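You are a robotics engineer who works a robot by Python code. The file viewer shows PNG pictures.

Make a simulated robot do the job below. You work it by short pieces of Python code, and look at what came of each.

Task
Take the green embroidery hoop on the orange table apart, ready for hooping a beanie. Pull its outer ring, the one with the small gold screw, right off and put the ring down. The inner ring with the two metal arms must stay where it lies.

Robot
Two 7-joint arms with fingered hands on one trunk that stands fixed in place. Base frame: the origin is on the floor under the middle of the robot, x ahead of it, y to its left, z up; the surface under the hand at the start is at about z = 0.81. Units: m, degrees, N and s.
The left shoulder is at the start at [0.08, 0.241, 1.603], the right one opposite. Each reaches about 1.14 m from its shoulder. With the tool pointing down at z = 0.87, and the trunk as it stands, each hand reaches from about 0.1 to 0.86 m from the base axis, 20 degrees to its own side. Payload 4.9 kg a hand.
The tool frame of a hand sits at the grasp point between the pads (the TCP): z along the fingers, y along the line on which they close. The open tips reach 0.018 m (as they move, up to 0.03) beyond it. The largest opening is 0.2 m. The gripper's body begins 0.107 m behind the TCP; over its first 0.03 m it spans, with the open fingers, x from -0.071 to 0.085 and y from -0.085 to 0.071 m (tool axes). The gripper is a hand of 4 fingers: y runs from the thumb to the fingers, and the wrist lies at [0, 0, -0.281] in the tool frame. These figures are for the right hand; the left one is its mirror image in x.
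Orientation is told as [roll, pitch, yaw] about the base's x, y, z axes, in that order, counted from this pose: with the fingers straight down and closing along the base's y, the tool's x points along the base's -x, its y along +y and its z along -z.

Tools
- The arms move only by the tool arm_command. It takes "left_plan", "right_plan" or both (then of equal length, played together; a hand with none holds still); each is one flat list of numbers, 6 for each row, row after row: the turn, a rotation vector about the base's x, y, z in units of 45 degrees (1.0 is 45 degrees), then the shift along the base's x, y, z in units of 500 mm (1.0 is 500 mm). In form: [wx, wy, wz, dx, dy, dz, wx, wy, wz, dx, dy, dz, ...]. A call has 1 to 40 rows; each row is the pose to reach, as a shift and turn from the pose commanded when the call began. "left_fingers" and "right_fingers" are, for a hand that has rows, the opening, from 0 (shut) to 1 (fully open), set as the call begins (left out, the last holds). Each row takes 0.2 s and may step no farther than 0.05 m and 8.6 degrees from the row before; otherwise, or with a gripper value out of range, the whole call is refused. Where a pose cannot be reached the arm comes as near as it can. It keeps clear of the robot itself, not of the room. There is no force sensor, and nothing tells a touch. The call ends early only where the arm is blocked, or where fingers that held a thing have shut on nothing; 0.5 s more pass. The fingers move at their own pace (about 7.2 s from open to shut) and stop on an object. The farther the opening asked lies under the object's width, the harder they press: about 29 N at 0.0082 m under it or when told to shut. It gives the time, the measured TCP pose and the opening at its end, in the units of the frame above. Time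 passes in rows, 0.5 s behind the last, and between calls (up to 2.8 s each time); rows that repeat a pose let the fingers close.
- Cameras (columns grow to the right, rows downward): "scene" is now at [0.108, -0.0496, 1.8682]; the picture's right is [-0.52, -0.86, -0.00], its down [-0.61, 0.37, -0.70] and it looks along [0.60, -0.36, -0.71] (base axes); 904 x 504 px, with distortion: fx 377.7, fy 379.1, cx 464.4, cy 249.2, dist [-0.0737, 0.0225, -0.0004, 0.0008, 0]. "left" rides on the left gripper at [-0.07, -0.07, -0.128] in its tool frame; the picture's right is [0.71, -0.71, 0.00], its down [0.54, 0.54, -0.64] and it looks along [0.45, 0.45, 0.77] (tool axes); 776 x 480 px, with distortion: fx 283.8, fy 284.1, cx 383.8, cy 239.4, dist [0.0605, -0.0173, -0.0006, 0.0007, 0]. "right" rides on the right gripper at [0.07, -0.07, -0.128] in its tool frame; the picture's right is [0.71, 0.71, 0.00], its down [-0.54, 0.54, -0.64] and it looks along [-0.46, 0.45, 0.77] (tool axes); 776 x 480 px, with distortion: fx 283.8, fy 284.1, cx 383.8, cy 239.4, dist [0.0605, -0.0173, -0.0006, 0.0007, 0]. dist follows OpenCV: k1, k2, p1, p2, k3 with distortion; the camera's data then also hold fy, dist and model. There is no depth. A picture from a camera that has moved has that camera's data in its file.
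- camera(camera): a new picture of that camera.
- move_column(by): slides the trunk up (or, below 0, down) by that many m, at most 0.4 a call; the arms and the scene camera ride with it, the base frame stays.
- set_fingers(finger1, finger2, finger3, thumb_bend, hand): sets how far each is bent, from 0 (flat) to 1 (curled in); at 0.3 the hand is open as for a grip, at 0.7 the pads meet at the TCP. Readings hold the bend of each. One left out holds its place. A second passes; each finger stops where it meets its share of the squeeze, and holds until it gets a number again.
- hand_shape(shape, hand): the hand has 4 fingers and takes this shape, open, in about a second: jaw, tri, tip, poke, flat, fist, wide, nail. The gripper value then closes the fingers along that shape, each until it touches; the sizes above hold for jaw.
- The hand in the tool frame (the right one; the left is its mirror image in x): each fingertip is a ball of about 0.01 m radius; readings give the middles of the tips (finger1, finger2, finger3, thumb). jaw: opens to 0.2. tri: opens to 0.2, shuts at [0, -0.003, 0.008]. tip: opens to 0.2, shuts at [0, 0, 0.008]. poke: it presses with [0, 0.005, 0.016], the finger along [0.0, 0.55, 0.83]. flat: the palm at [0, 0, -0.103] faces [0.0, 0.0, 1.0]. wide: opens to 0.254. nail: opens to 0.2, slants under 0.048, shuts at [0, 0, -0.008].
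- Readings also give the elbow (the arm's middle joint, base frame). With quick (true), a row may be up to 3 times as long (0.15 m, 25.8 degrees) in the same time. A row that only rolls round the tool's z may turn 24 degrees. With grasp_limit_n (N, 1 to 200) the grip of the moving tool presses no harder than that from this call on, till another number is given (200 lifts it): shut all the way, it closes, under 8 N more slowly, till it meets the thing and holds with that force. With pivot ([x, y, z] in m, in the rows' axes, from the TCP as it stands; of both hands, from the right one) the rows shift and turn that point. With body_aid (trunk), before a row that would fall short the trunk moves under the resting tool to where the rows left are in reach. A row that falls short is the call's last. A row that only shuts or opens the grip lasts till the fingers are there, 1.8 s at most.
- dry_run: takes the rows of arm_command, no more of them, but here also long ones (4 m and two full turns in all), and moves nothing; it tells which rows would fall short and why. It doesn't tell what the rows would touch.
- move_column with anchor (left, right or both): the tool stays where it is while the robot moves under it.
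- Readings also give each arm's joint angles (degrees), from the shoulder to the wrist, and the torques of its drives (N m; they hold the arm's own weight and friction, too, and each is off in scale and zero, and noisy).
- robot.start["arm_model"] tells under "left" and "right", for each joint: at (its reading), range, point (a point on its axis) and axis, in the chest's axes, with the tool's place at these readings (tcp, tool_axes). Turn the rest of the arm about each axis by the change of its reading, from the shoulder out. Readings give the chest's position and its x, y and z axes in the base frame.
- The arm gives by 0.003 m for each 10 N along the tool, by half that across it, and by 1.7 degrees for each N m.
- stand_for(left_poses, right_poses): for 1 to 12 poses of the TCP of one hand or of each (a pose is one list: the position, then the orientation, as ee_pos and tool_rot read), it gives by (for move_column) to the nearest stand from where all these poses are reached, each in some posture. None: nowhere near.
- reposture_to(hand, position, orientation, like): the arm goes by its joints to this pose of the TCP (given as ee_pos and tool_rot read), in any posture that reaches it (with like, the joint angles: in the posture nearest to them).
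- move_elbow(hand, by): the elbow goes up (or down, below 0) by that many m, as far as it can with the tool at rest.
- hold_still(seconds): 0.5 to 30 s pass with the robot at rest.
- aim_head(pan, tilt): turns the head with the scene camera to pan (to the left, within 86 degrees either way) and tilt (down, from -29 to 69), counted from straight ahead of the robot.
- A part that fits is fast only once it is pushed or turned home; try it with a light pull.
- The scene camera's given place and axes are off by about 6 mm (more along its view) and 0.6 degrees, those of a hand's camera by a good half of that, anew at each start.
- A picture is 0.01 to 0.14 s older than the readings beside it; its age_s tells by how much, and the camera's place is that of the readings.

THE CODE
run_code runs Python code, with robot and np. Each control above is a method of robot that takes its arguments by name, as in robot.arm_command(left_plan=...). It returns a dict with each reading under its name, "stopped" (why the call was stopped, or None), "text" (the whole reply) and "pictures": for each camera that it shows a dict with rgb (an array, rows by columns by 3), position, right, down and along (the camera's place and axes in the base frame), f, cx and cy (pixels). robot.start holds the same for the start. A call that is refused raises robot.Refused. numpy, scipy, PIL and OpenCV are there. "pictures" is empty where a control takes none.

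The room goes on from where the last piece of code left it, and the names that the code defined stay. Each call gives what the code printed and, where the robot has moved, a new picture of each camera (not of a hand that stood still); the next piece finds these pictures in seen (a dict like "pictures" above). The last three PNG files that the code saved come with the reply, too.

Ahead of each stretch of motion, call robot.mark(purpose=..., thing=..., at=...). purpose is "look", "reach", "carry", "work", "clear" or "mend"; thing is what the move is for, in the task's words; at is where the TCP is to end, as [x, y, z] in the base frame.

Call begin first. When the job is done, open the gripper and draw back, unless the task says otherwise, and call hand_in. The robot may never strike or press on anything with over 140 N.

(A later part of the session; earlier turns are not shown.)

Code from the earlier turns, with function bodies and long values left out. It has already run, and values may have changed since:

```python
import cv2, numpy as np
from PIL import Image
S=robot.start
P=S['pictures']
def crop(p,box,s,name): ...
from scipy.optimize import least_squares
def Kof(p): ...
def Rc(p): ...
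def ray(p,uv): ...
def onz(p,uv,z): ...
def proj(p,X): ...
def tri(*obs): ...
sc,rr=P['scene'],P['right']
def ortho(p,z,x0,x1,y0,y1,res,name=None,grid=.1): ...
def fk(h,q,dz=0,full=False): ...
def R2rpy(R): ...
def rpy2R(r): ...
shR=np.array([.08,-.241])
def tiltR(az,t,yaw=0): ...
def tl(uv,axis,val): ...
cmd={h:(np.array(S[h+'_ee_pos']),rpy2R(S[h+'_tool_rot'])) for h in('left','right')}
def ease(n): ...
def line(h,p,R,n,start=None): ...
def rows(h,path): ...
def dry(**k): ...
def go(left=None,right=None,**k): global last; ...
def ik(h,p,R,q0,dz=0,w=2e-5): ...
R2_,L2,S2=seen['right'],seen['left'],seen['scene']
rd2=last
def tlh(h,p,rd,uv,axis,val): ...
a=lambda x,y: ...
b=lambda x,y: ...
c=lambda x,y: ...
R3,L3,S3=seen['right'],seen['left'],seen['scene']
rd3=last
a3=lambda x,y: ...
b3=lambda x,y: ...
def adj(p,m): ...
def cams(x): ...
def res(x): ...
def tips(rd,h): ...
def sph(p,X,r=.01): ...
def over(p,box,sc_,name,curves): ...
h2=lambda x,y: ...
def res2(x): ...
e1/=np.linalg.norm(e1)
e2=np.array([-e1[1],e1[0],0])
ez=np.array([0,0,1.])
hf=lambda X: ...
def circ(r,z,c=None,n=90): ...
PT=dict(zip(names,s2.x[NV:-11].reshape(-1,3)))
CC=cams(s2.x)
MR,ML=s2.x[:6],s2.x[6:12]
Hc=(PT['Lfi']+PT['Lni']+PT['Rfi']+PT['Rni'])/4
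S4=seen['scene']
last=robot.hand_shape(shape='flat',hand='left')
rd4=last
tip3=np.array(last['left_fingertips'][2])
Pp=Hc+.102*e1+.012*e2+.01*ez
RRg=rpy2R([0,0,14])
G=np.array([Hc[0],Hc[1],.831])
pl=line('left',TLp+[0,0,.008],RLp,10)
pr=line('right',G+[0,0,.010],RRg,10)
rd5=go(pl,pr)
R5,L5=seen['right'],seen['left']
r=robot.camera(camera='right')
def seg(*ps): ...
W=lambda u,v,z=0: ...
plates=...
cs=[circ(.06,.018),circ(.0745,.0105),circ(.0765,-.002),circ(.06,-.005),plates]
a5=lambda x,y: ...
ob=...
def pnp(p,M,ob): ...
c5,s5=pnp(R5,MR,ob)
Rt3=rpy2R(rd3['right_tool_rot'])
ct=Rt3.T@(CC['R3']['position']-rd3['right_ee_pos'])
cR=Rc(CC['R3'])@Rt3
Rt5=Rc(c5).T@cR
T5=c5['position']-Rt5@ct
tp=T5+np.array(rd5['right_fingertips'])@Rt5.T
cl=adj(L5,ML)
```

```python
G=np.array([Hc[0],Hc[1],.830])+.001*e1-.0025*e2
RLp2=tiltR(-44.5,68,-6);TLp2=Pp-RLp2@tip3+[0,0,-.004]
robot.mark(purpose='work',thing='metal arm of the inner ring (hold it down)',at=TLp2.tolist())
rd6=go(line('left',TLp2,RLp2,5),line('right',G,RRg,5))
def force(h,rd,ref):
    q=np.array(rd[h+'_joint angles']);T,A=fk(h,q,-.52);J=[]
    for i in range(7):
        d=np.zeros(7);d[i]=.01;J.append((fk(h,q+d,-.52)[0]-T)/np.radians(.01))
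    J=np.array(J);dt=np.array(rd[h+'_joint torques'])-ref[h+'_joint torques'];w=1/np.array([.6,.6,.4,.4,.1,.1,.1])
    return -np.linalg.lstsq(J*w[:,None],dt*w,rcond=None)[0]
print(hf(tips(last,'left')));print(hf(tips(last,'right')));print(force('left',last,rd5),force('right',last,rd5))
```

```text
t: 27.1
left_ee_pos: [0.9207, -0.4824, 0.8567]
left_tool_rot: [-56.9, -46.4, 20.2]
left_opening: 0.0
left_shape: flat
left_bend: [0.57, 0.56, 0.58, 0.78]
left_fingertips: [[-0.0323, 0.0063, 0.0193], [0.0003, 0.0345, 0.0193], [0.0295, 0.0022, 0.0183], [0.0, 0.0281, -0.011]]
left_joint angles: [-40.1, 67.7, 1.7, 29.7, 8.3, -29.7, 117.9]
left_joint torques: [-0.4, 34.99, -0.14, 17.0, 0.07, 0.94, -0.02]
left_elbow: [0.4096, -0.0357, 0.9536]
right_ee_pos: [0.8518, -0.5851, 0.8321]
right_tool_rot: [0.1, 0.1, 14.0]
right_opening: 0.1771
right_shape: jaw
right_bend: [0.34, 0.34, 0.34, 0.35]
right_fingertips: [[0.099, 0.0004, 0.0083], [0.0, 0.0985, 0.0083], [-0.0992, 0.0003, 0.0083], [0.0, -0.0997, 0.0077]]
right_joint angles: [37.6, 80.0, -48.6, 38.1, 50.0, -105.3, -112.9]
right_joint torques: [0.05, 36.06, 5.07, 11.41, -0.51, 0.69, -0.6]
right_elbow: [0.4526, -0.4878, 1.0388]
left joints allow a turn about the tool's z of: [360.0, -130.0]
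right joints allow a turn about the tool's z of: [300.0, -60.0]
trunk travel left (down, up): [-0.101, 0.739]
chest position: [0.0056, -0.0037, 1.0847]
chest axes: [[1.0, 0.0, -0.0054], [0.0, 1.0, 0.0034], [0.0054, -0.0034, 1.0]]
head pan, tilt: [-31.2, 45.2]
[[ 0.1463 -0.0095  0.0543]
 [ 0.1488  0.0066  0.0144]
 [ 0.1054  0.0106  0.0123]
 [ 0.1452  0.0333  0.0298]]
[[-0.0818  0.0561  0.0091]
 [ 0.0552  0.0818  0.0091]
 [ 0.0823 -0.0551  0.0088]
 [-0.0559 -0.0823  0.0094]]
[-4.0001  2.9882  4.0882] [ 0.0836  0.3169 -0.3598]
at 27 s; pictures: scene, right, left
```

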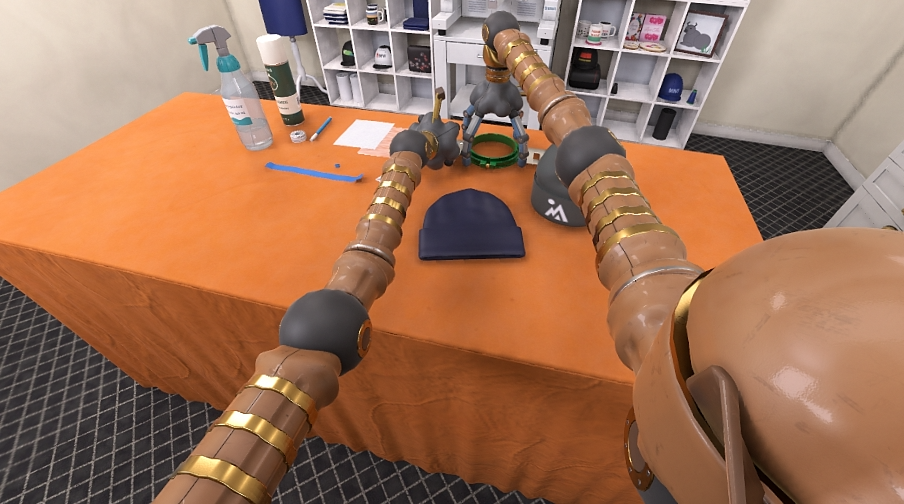

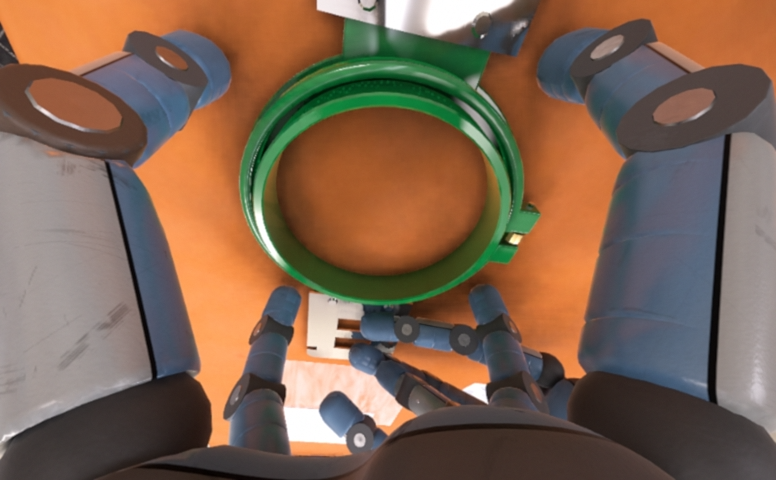

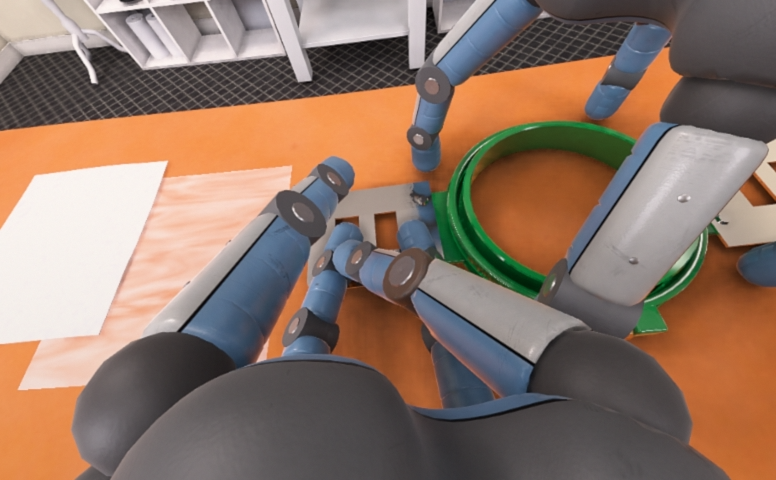

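```python
R6,L6=seen['right'],seen['left']
robot.mark(purpose='reach',thing='outer ring',at=(G-[0,0,.001]).tolist())
pl=line('left',TLp2+[0,0,-.007],None,5);pr=line('right',G-[0,0,.001],None,5)
rd7=go(pl+pl[-1:]*3,pr+pr[-1:]*3,right_fingers=.69)
print(hf(tips(last,'left')));print(hf(tips(last,'right')));print(force('left',last,rd5),force('right',last,rd5))
```

```text
t: 30.2
left_ee_pos: [0.9207, -0.4825, 0.8562]
left_tool_rot: [-57.6, -46.3, 20.5]
left_opening: 0.0
left_shape: flat
left_bend: [0.57, 0.56, 0.58, 0.78]
left_fingertips: [[-0.0323, 0.0063, 0.0193], [0.0003, 0.0345, 0.0193], [0.0295, 0.0022, 0.0183], [0.0001, 0.0279, -0.0098]]
left_joint angles: [-40.1, 68.0, 1.9, 28.7, 8.9, -28.7, 117.3]
left_joint torques: [-0.98, 26.55, -0.73, 9.14, -0.29, -0.98, -0.08]
left_elbow: [0.411, -0.0338, 0.9567]
right_ee_pos: [0.852, -0.5841, 0.8339]
right_tool_rot: [-0.1, 0.0, 14.1]
right_opening: 0.1416
right_shape: jaw
right_bend: [0.42, 0.43, 0.41, 0.42]
right_fingertips: [[0.0788, -0.0009, 0.0079], [-0.0013, 0.0778, 0.0078], [-0.0826, -0.0012, 0.0073], [0.0002, -0.0835, 0.0087]]
right_joint angles: [37.6, 80.0, -48.6, 38.1, 49.9, -105.1, -113.0]
right_joint torques: [1.05, 34.9, 4.52, 9.64, -0.56, 0.1, -0.57]
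right_elbow: [0.4526, -0.4878, 1.0388]
left joints allow a turn about the tool's z of: [360.0, -130.0]
right joints allow a turn about the tool's z of: [300.0, -60.0]
trunk travel left (down, up): [-0.101, 0.739]
chest position: [0.0042, -0.0034, 1.0852]
chest axes: [[1.0, 0.0001, -0.0043], [-0.0001, 1.0, 0.0025], [0.0043, -0.0025, 1.0]]
head pan, tilt: [-31.2, 45.2]
[[ 0.1462 -0.0096  0.0539]
 [ 0.1485  0.0063  0.0139]
 [ 0.1052  0.0104  0.012 ]
 [ 0.1448  0.032   0.0286]]
[[-0.065   0.044   0.0112]
 [ 0.0455  0.0645  0.0111]
 [ 0.0687 -0.0464  0.0118]
 [-0.046  -0.0684  0.0105]]
[-12.2217  10.5426  15.8176] [2.2899 0.4328 1.3453]
at 30 s; pictures: scene, right
```

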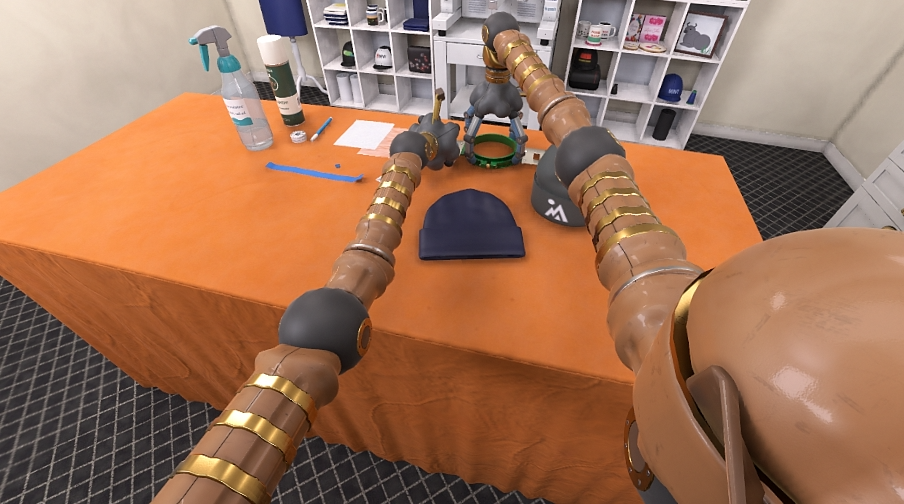

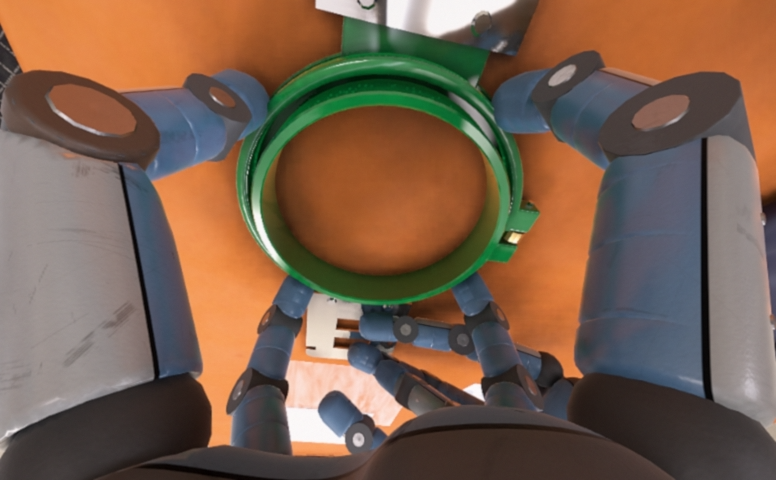

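```python
R7=seen['right'];S7=seen['scene'];L7=robot.camera(camera='left')['pictures']['left']
crop(R7,(190,0,580,370),3.2,'a.png');crop(L7,(380,80,776,350),3.5,'b.png');crop(S7,(445,110,555,180),11,'c.png')
```

```text
at 30 s; pictures: a.png, b.png, c.png
```

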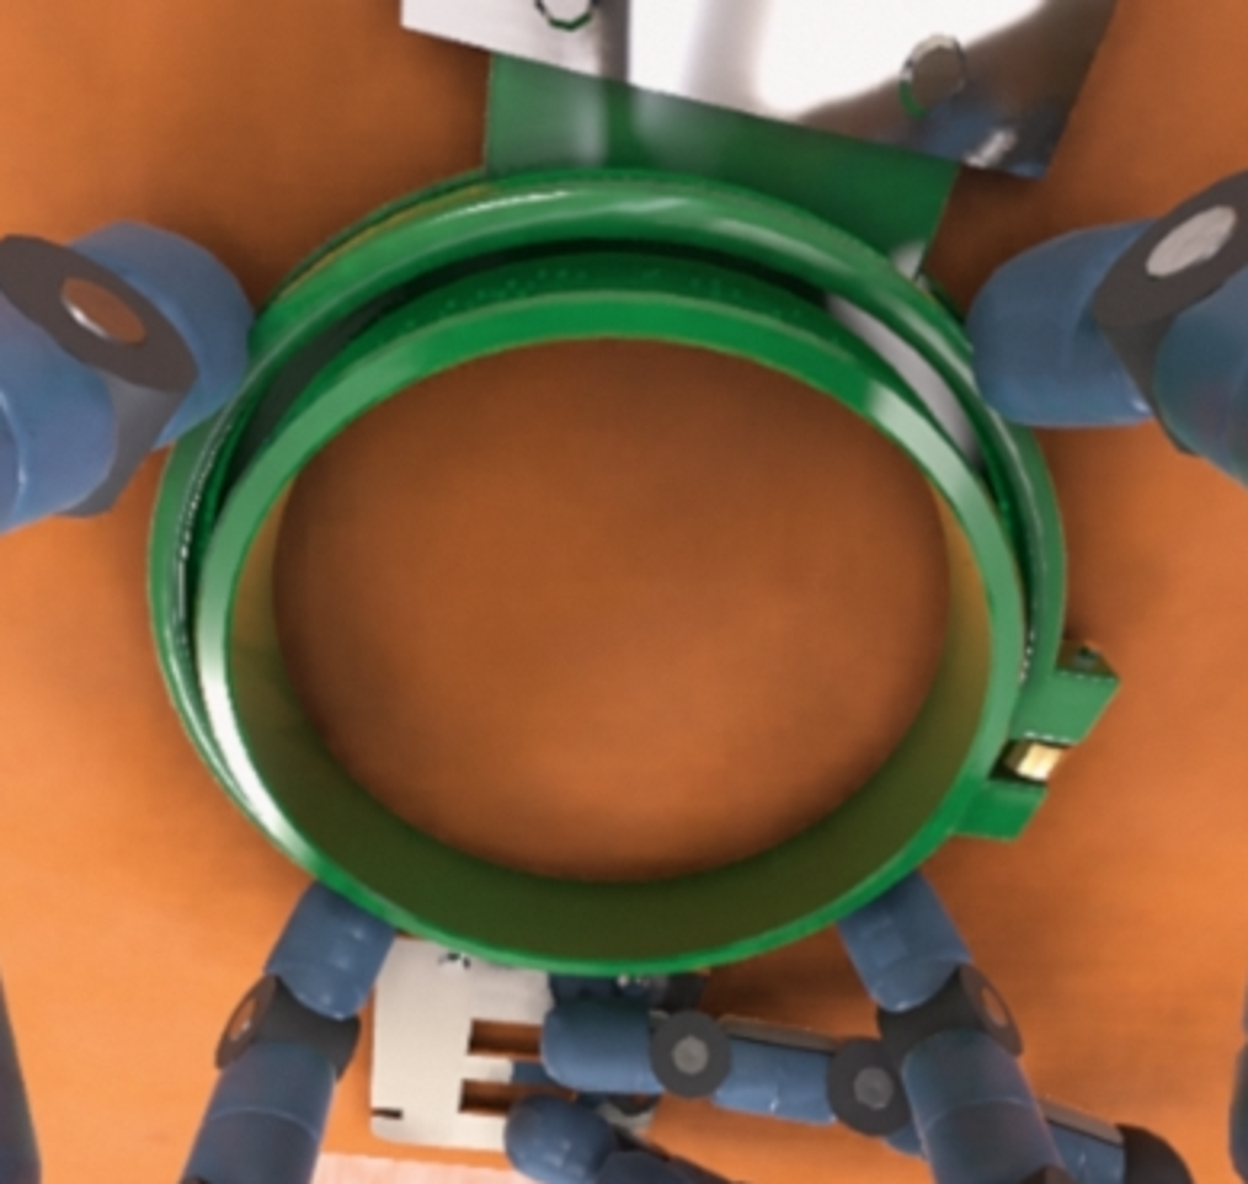

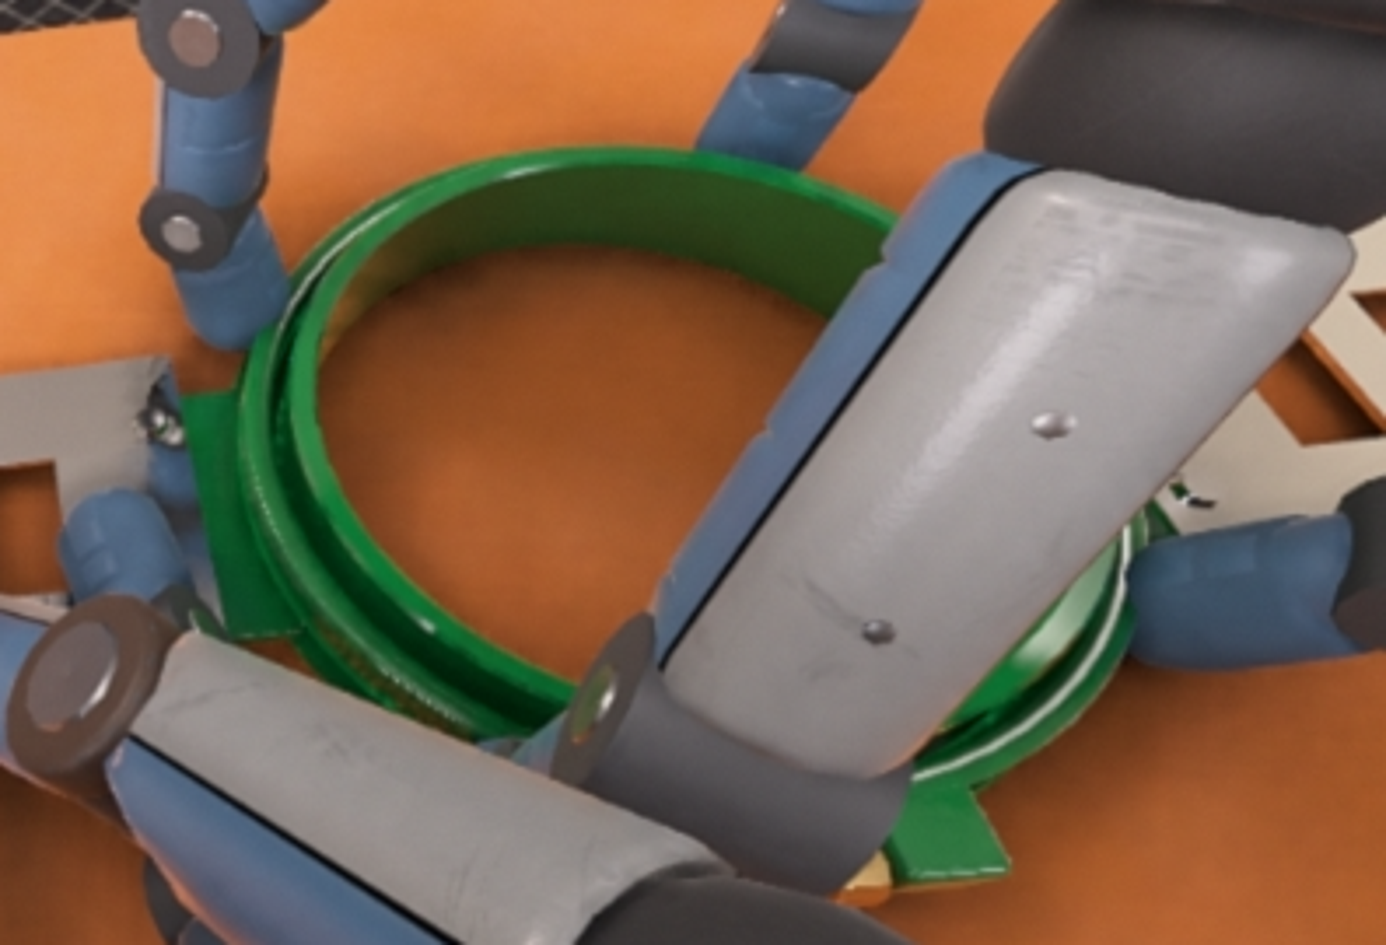

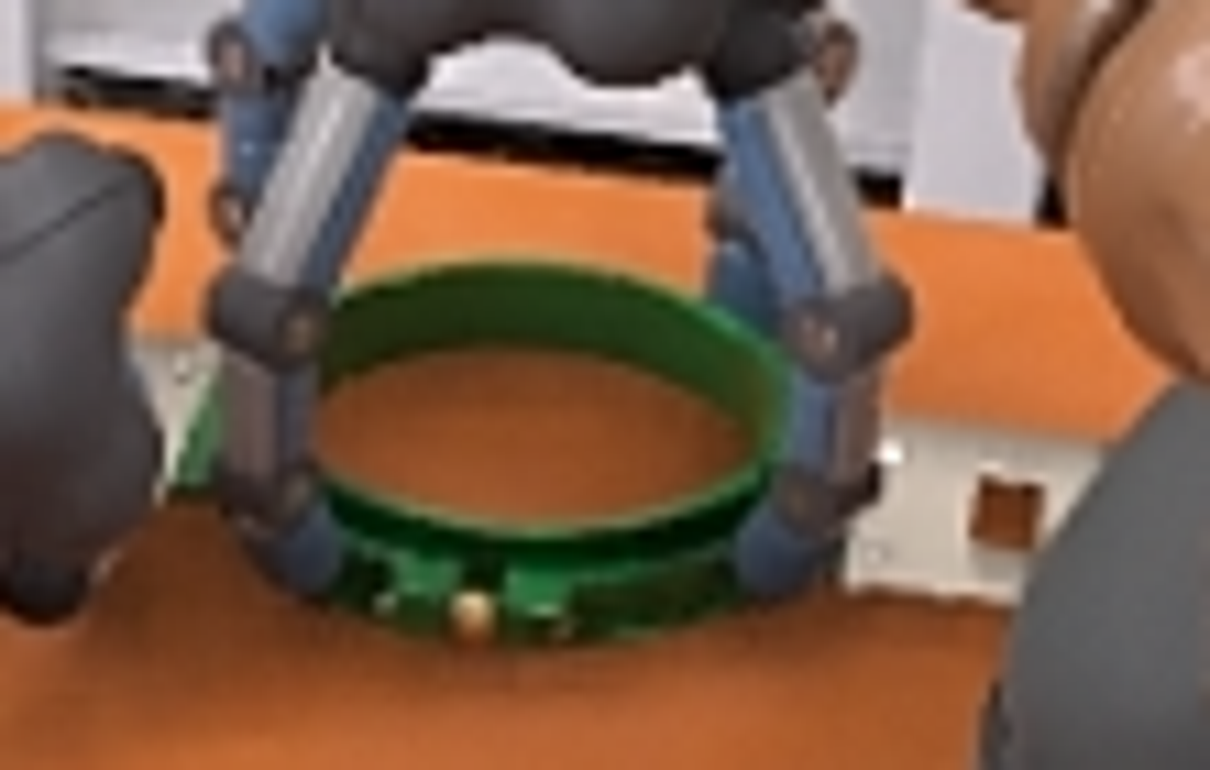

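```python
a7=lambda x,y:(190+x/3.2-.5,y/3.2-.5)
ob={'Rfi':a7(401,26),'Rni':a7(1045,177),'screw':a7(1034,762),'lugRtop':a7(1060,707),'lugLtop':a7(996,811),'Lrf':a7(455,958),'Lni':a7(711,971)}
c7,s7=pnp(R7,MR,ob);print(s7.fun)
Rt7=Rc(c7).T@cR;T7=c7['position']-Rt7@ct;print(hf(T7),R2rpy(Rt7))
tp=T7+np.array(rd7['right_fingertips'])@Rt7.T;print(hf(tp),np.linalg.norm(hf(tp)[:,:2],axis=1))
over(c7,(190,0,580,370),3.2,'a.png',[np.vstack([sph(c7,t) for t in tp]),circ(.0655,.0108),circ(.073,.0108),circ(.074,.002),circ(.06,.018)])
```

```text
[ 0.4425 -0.7262 -1.6617  0.6621  0.976  -2.1383  0.7352  1.6927  0.514
  0.8639 -0.472   0.3385 -0.1898 -0.8137  0.4579 -0.0806  0.0002]
[-0.0009  0.0026  0.0183] [ 0.2433  0.0044 14.0423]
[[-0.0666  0.046   0.0104]
 [ 0.0438  0.0664  0.0108]
 [ 0.0669 -0.0446  0.011 ]
 [-0.0477 -0.0664  0.0092]] [0.081  0.0795 0.0804 0.0818]
at 30 s; pictures: a.png
```

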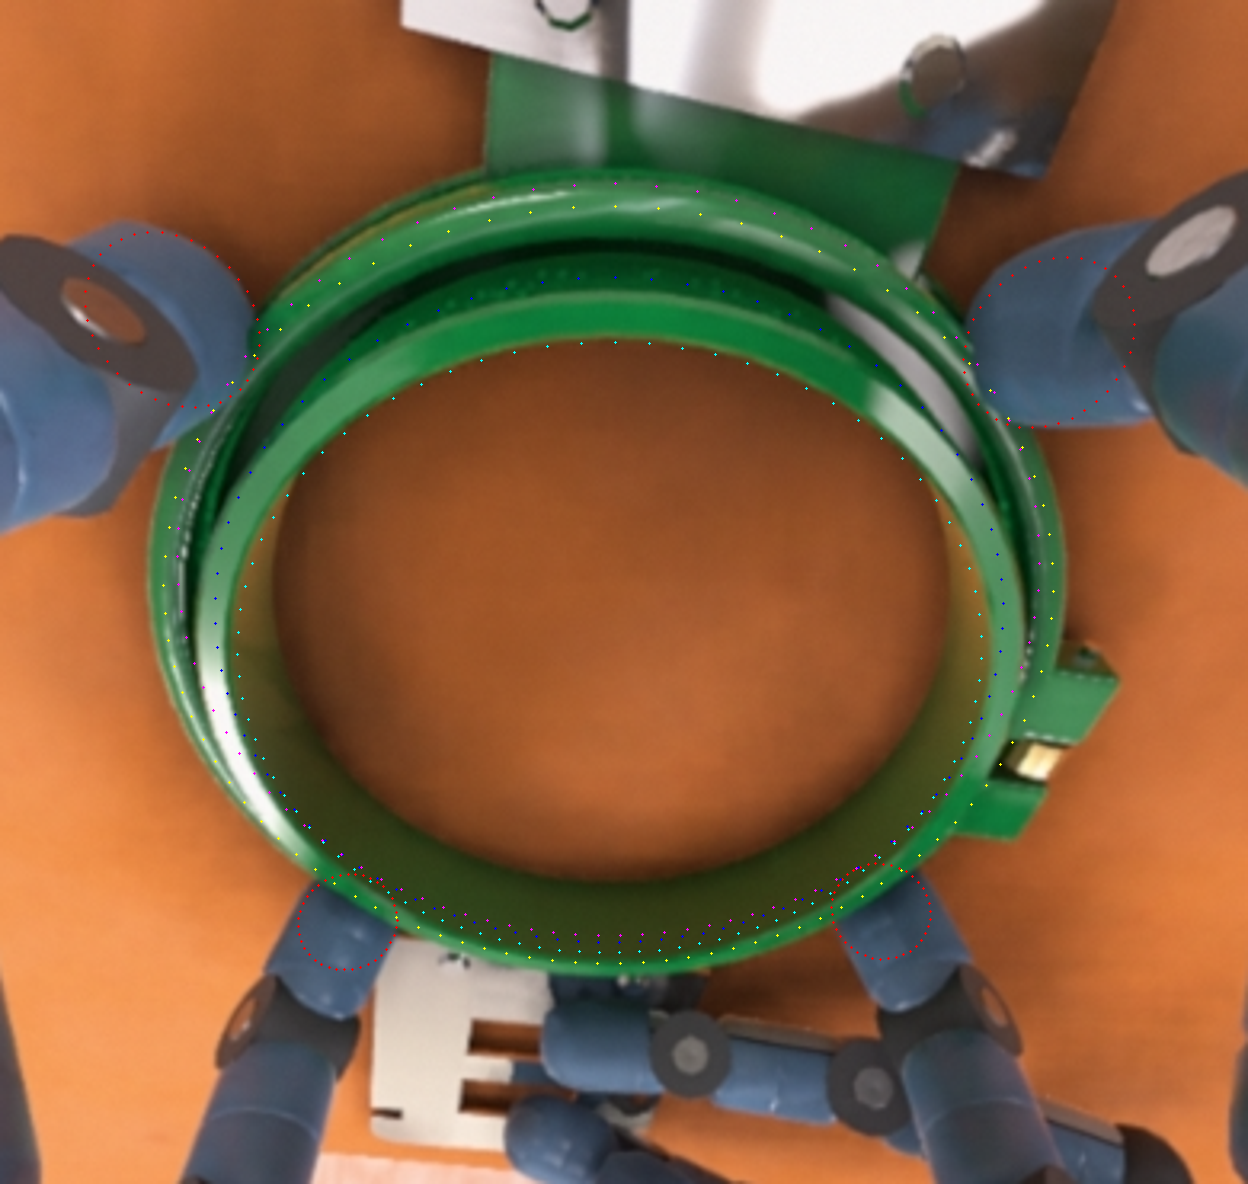

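```python
G0=cmd['right'][0].copy()
robot.mark(purpose='work',thing='outer ring (pull it off)',at=(G0+[0,0,.045]).tolist())
rd8=go(right=line('right',G0+[0,0,.013],None,8))
print(hf(tips(last,'left')));print(hf(tips(last,'right')));print(force('left',last,rd5),force('right',last,rd5))
L8=robot.camera(camera='left')['pictures']['left'];crop(L8,(380,80,776,350),3,'b.png')
S8=robot.camera(camera='scene')['pictures']['scene'];crop(S8,(445,110,555,180),10,'c.png')
```

```text
t: 33.1
left_ee_pos: [0.9209, -0.485, 0.8576]
left_tool_rot: [-58.0, -46.4, 21.1]
left_opening: 0.0
left_shape: flat
left_bend: [0.57, 0.56, 0.58, 0.78]
left_fingertips: [[-0.0323, 0.0063, 0.0193], [0.0003, 0.0345, 0.0193], [0.0332, 0.0044, 0.0167], [0.0001, 0.0279, -0.0098]]
left_joint angles: [-40.1, 68.1, 2.0, 28.7, 8.8, -28.4, 117.5]
left_joint torques: [-2.67, 22.28, -1.39, 5.86, -0.41, -2.26, -0.13]
left_elbow: [0.4101, -0.0357, 0.9557]
right_ee_pos: [0.8524, -0.584, 0.8435]
right_tool_rot: [0.0, 0.0, 14.1]
right_opening: 0.1412
right_shape: jaw
right_bend: [0.42, 0.43, 0.41, 0.42]
right_fingertips: [[0.0805, -0.0012, 0.0083], [-0.0013, 0.0778, 0.0078], [-0.0805, -0.0014, 0.0076], [-0.0001, -0.0838, 0.0079]]
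right_joint angles: [37.3, 80.9, -48.2, 37.5, 50.0, -105.8, -113.2]
right_joint torques: [0.91, 36.19, 4.89, 11.71, -0.53, 0.53, -0.59]
right_elbow: [0.4535, -0.4863, 1.0409]
right joints allow a turn about the tool's z of: [300.0, -60.0]
trunk travel left (down, up): [-0.101, 0.739]
chest position: [0.0042, -0.0035, 1.0852]
chest axes: [[1.0, 0.0001, -0.0044], [-0.0001, 1.0, 0.0027], [0.0044, -0.0027, 1.0]]
head pan, tilt: [-31.2, 45.2]
[[ 0.1446 -0.0112  0.0554]
 [ 0.1468  0.0045  0.0153]
 [ 0.103   0.0114  0.01  ]
 [ 0.143   0.0302  0.0299]]
[[-0.0662  0.0445  0.0204]
 [ 0.0458  0.0643  0.0209]
 [ 0.0672 -0.0457  0.0211]
 [-0.0455 -0.069   0.0208]]
[-11.1761  11.0899  20.153 ] [ 0.7077  0.4108 -0.8031]
at 33 s; pictures: scene, right, left, b.png, c.png
```

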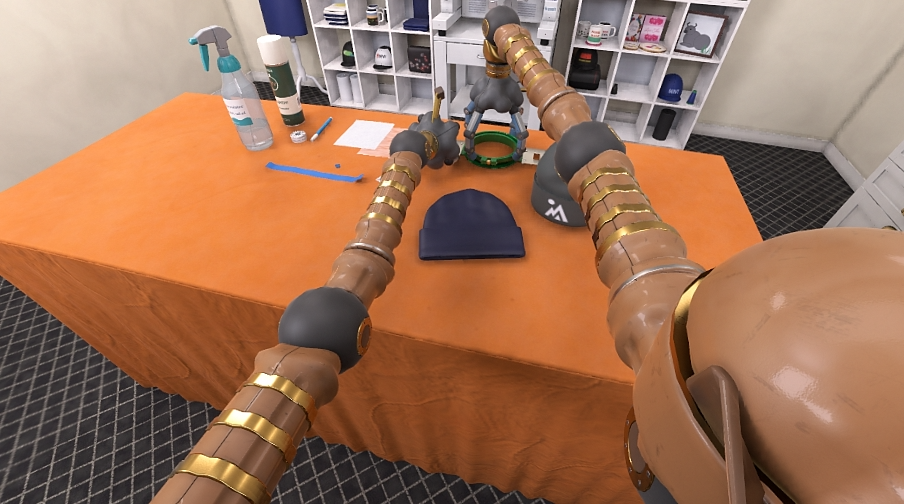

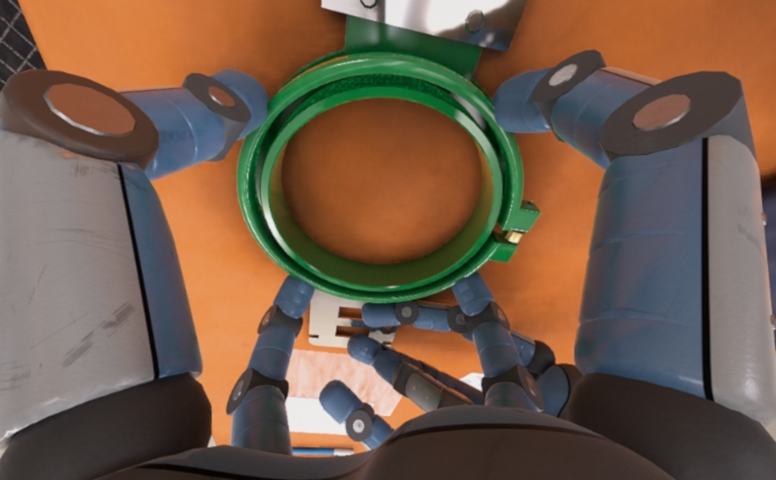

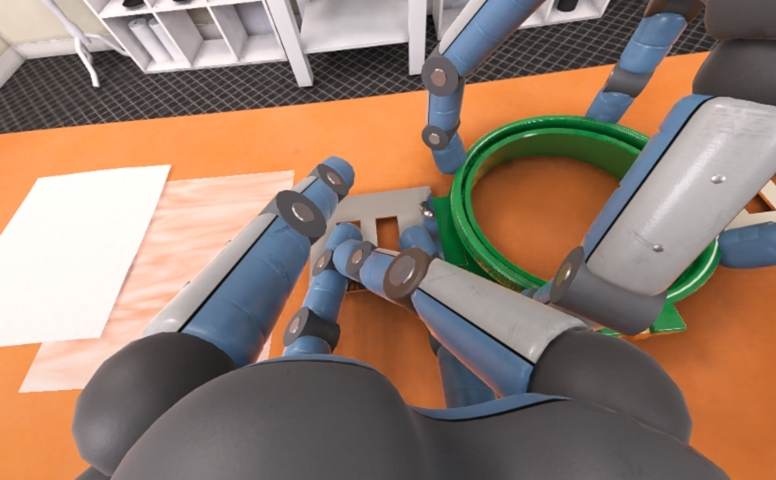

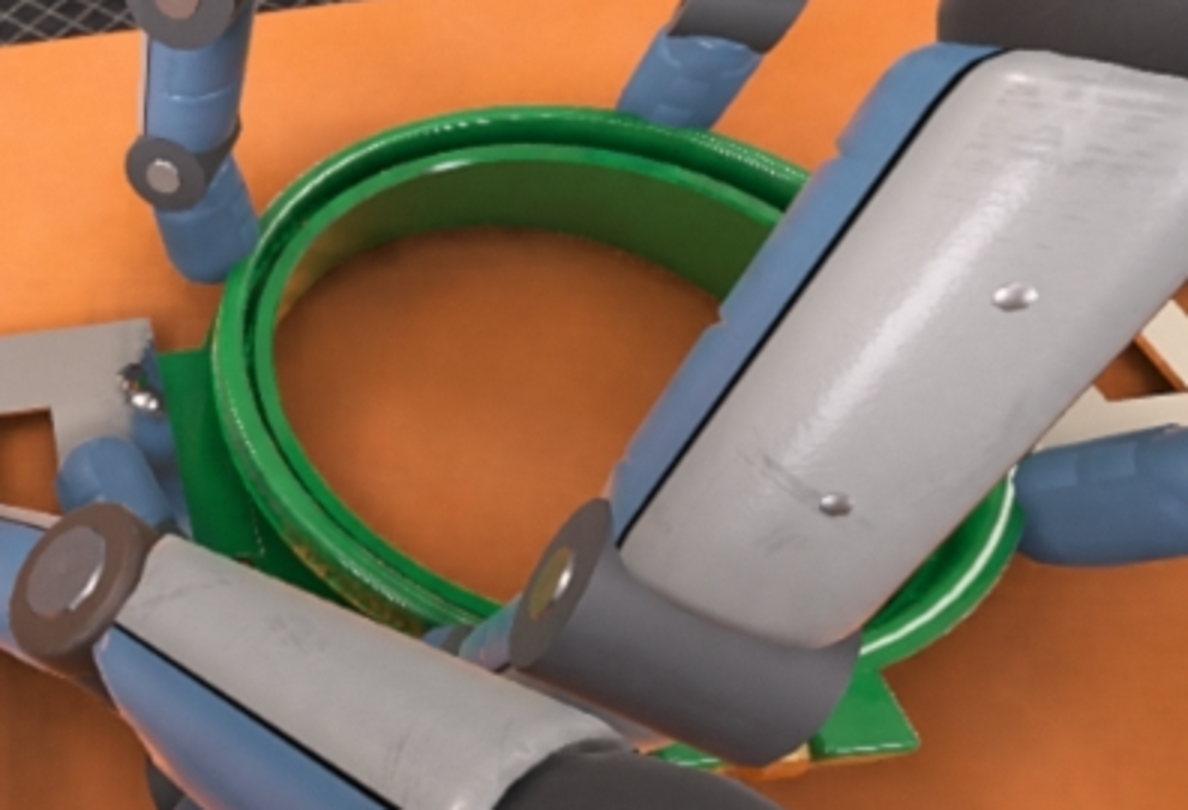

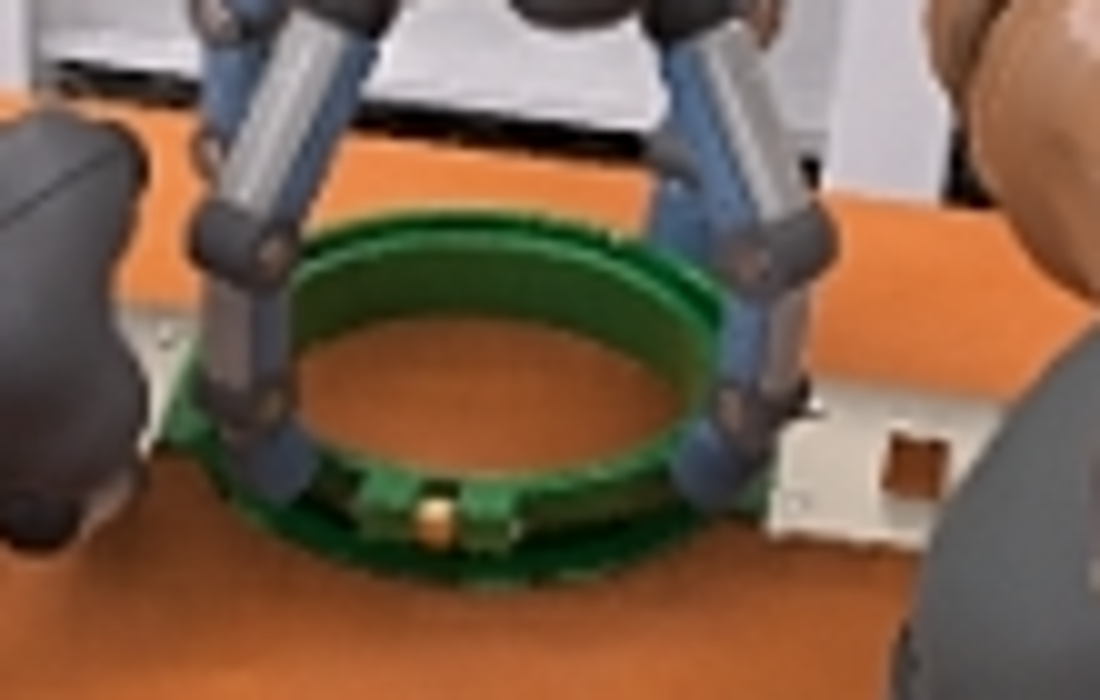

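```python
sil=[(rr,(295,207)),(rr,(423,182)),(sc,(510,321)),(sc,(567,316)),(S4,(531,192))]
def hr(x):
    o=[]
    for p,u in sil:
        p=adj(p,MR) if p is rr else p
        d=ray(p,u)[:2];d/=np.linalg.norm(d);v=x[:2]-p['position'][:2];o.append(abs(d[0]*v[1]-d[1]*v[0])-x[2])
    return o
sh=least_squares(hr,[.58,-.6,.08]);hat=sh.x;print(hat,sh.fun)
D=np.array([.57,-.86,.831])
p0=cmd['right'][0];n=26
az0,az1=[np.arctan2(*(p[:2]-shR)[::-1]) for p in(p0,D)];r0,r1=[np.linalg.norm(p[:2]-shR) for p in(p0,D)]
sm=lambda t:(lambda t:t*t*(3-2*t))(np.clip(t,0,1))
pr=[]
for i in range(1,n+1):
    k=sm((i-5)/16);az=az0+(az1-az0)*k;r=r0+(r1-r0)*k**2
    z=p0[2]+(.895-p0[2])*sm(i/9)+(D[2]-.895)*sm((i-16)/10)
    pr.append((np.r_[shR+r*np.array([np.cos(az),np.sin(az)]),z],rpy2R([0,0,14-14*k])))
cl=[]
for p,R in pr:
    pts=[p+R@np.array(v) for v in([.09,0,0],[0,.09,0],[0,-.09,0],[.07,-.07,0],[.043,.064,0])]
    cl.append(min(np.linalg.norm(q[:2]-hat[:2]) for q in pts)-hat[2]-.015)
print(np.array(cl))
l0=cmd['left'][0];lE=np.array([.845,-.385,.95]);pl=[]
for i in range(1,n+1):
    p=l0+(lE-l0)*np.array([sm((i-10)/10)]*2+[sm((i-7)/11)]);pl.append((p,cmd['left'][1]))
dry(left=pl,right=pr)
ims=[ortho(p,.81,.3,1.0,-1.15,-.45,.0015) for p in(sc,S2,adj(rr,MR))]
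for im in ims: cv2.circle(im,(int((-.45-D[1])/.0015),int((1-D[0])/.0015)),50,(0,160,0),2)
Image.fromarray(np.hstack(ims)).save('a.png')
```

```text
[ 0.5732 -0.5964  0.0772] [-0.006  -0.0076  0.0033  0.0094  0.0008]
[0.102  0.102  0.102  0.102  0.102  0.1004 0.0959 0.0899 0.0839 0.0795
 0.0756 0.0644 0.0581 0.0575 0.0596 0.0596 0.0634 0.0693 0.0753 0.0797
 0.0814 0.0814 0.0814 0.0814 0.0814 0.0814]
every row is in reach
left fingertips at the last pose, as now bent (base frame): [[0.881, -0.386, 0.962], [0.871, -0.373, 0.921], [0.837, -0.401, 0.917], [0.849, -0.359, 0.938]]
right fingertips at the last pose, as now bent (base frame): [[0.488, -0.86, 0.825], [0.568, -0.781, 0.825], [0.649, -0.86, 0.825], [0.568, -0.942, 0.825]]
at 33 s; pictures: scene, a.png
```

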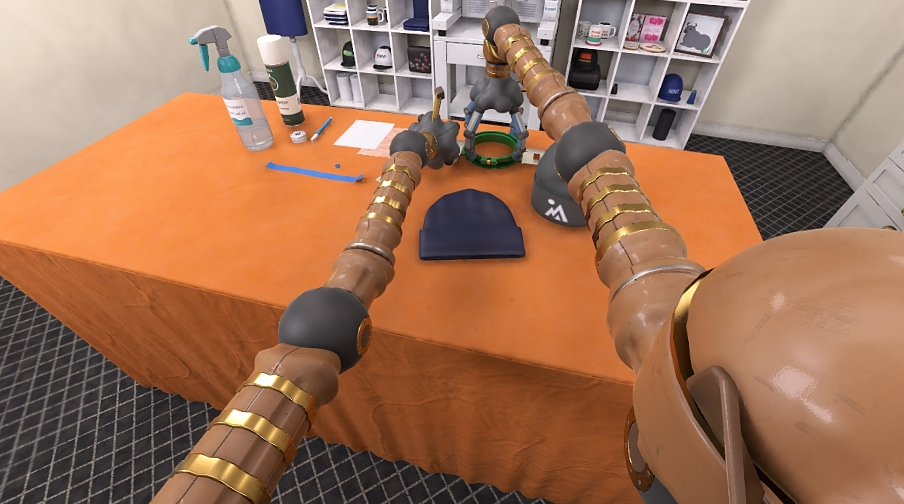

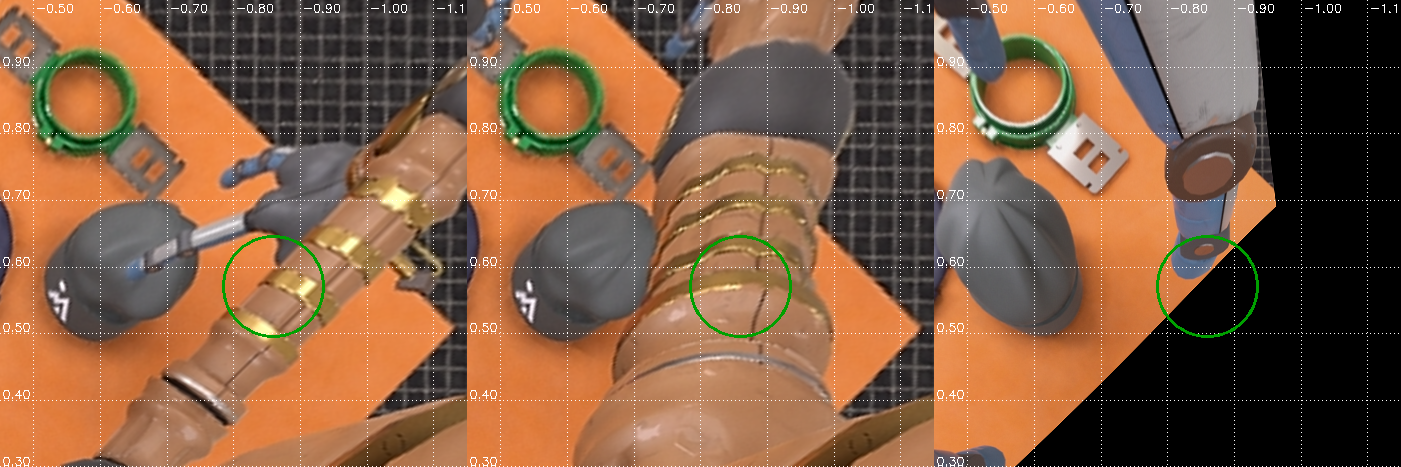

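```python
pr2=[(p.copy(),R) for p,R in pr[:21]]
for i,(p,R) in enumerate(pr2,1): p[2]=p0[2]+(.895-p0[2])*sm(i/9)+(.872-.895)*sm((i-15)/6)
robot.mark(purpose='carry',thing='outer ring',at=D.tolist())
rd9=go(pl[:21],pr2)
print(force('left',last,rd4))
```

```text
t: 38.5
left_ee_pos: [0.8465, -0.3865, 0.9492]
left_tool_rot: [-56.8, -46.4, 20.1]
left_opening: 0.0
left_shape: flat
left_bend: [0.57, 0.56, 0.57, 0.79]
left_fingertips: [[-0.0323, 0.0063, 0.0193], [0.0003, 0.0345, 0.0193], [0.0321, 0.0037, 0.0188], [0.0001, 0.0279, -0.0098]]
left_joint angles: [-38.0, 51.4, 1.1, 76.8, 7.3, -60.5, 121.4]
left_joint torques: [-1.28, 32.17, -0.81, 17.59, 0.39, 1.42, 0.04]
left_elbow: [0.3754, 0.0074, 0.8352]
right_ee_pos: [0.5678, -0.8589, 0.874]
right_tool_rot: [-0.2, 0.0, -0.1]
right_opening: 0.1412
right_shape: jaw
right_bend: [0.42, 0.42, 0.41, 0.42]
right_fingertips: [[0.0805, -0.0012, 0.0083], [0.0005, 0.0791, 0.008], [-0.0805, -0.0014, 0.0076], [-0.0001, -0.0838, 0.0079]]
right_joint angles: [78.9, 84.9, -68.7, 61.2, 74.5, -105.6, -110.8]
right_joint torques: [-0.18, 33.63, 9.13, 5.64, -0.54, 0.63, -0.65]
right_elbow: [0.2051, -0.6723, 1.0579]
left joints allow a turn about the tool's z of: [360.0, -140.0]
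right joints allow a turn about the tool's z of: [280.0, -60.0]
trunk travel left (down, up): [-0.101, 0.739]
chest position: [0.0037, -0.0045, 1.0826]
chest axes: [[1.0, 0.0, -0.0041], [0.0, 1.0, 0.0044], [0.0041, -0.0044, 1.0]]
head pan, tilt: [-31.2, 45.2]
[ 1.0122 -0.8175 -0.0536]
at 39 s; pictures: scene, right, left
```

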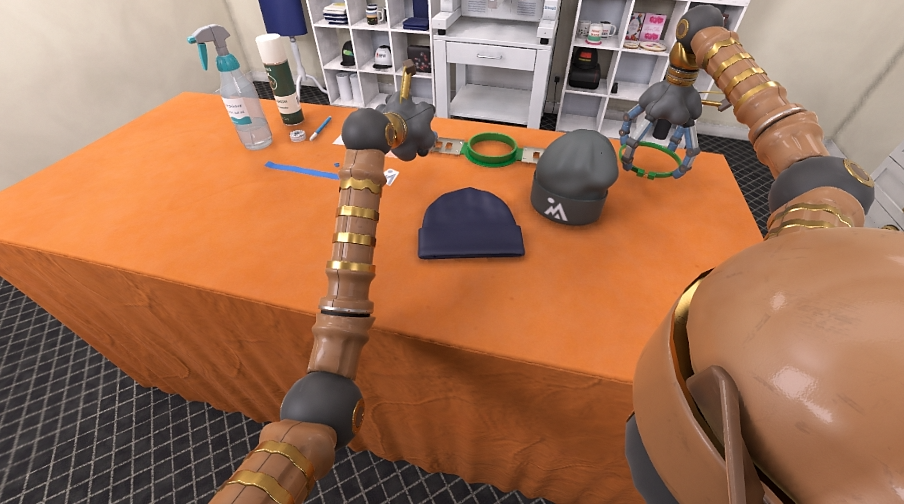

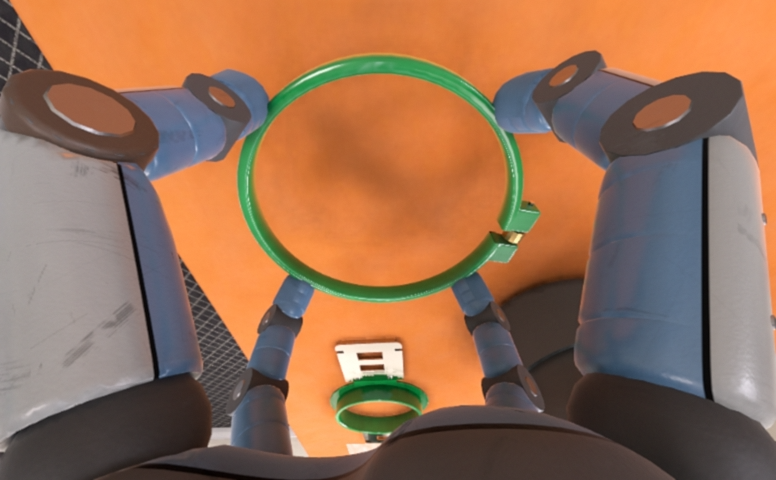

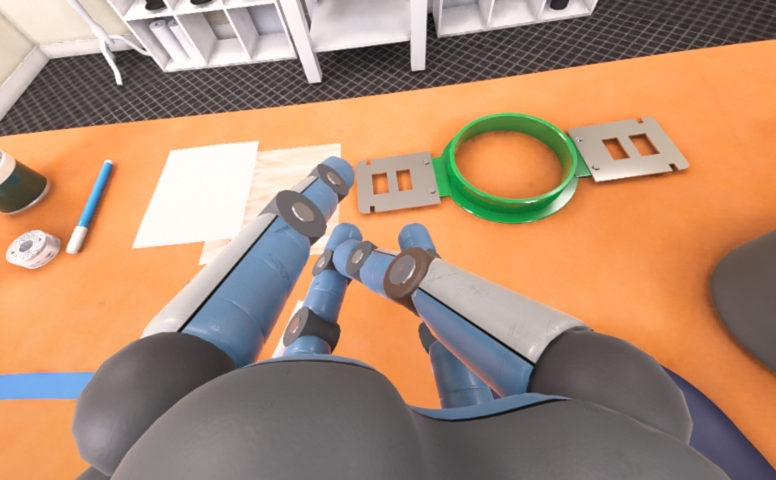

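```python
L9=seen['left']
over(adj(L9,ML),(330,90,710,240),3.5,'b.png',[circ(.06,.018),circ(.06,-.005),plates])
D[2]=.8265
robot.mark(purpose='carry',thing='outer ring',at=D.tolist())
rd10=go(right=line('right',D,None,7))
print(force('right',last,rd9))
crop(robot.camera(camera='scene')['pictures']['scene'],(595,130,715,210),9,'c.png')
```

```text
t: 40.3
left_ee_pos: [0.8465, -0.3863, 0.9493]
left_tool_rot: [-56.8, -46.4, 20.1]
left_opening: 0.0
left_shape: flat
left_bend: [0.57, 0.56, 0.57, 0.79]
left_fingertips: [[-0.0323, 0.0063, 0.0193], [0.0003, 0.0345, 0.0193], [0.0321, 0.0037, 0.0188], [0.0001, 0.0279, -0.0098]]
left_joint angles: [-38.0, 51.4, 1.1, 76.8, 7.3, -60.5, 121.4]
left_joint torques: [-0.69, 32.39, -0.26, 17.18, 0.38, 1.6, -0.02]
left_elbow: [0.3754, 0.0074, 0.8352]
right_ee_pos: [0.5676, -0.8588, 0.8293]
right_tool_rot: [-0.1, 0.1, -0.2]
right_opening: 0.1412
right_shape: jaw
right_bend: [0.42, 0.42, 0.41, 0.42]
right_fingertips: [[0.0805, -0.0012, 0.0083], [0.0005, 0.0791, 0.008], [-0.0805, -0.0014, 0.0076], [-0.0001, -0.0838, 0.0079]]
right_joint angles: [79.3, 81.6, -69.6, 61.7, 72.3, -103.3, -111.2]
right_joint torques: [0.36, 33.05, 8.66, 5.83, -0.35, 0.49, -0.67]
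right_elbow: [0.1998, -0.6709, 1.0287]
right joints allow a turn about the tool's z of: [290.0, -60.0]
trunk travel left (down, up): [-0.101, 0.739]
chest position: [0.0036, -0.0043, 1.0826]
chest axes: [[1.0, 0.0, -0.0041], [0.0, 1.0, 0.0042], [0.0041, -0.0042, 1.0]]
head pan, tilt: [-31.2, 45.2]
[ 0.3502 -0.7306  0.707 ]
at 40 s; pictures: scene, right, b.png, c.png
```

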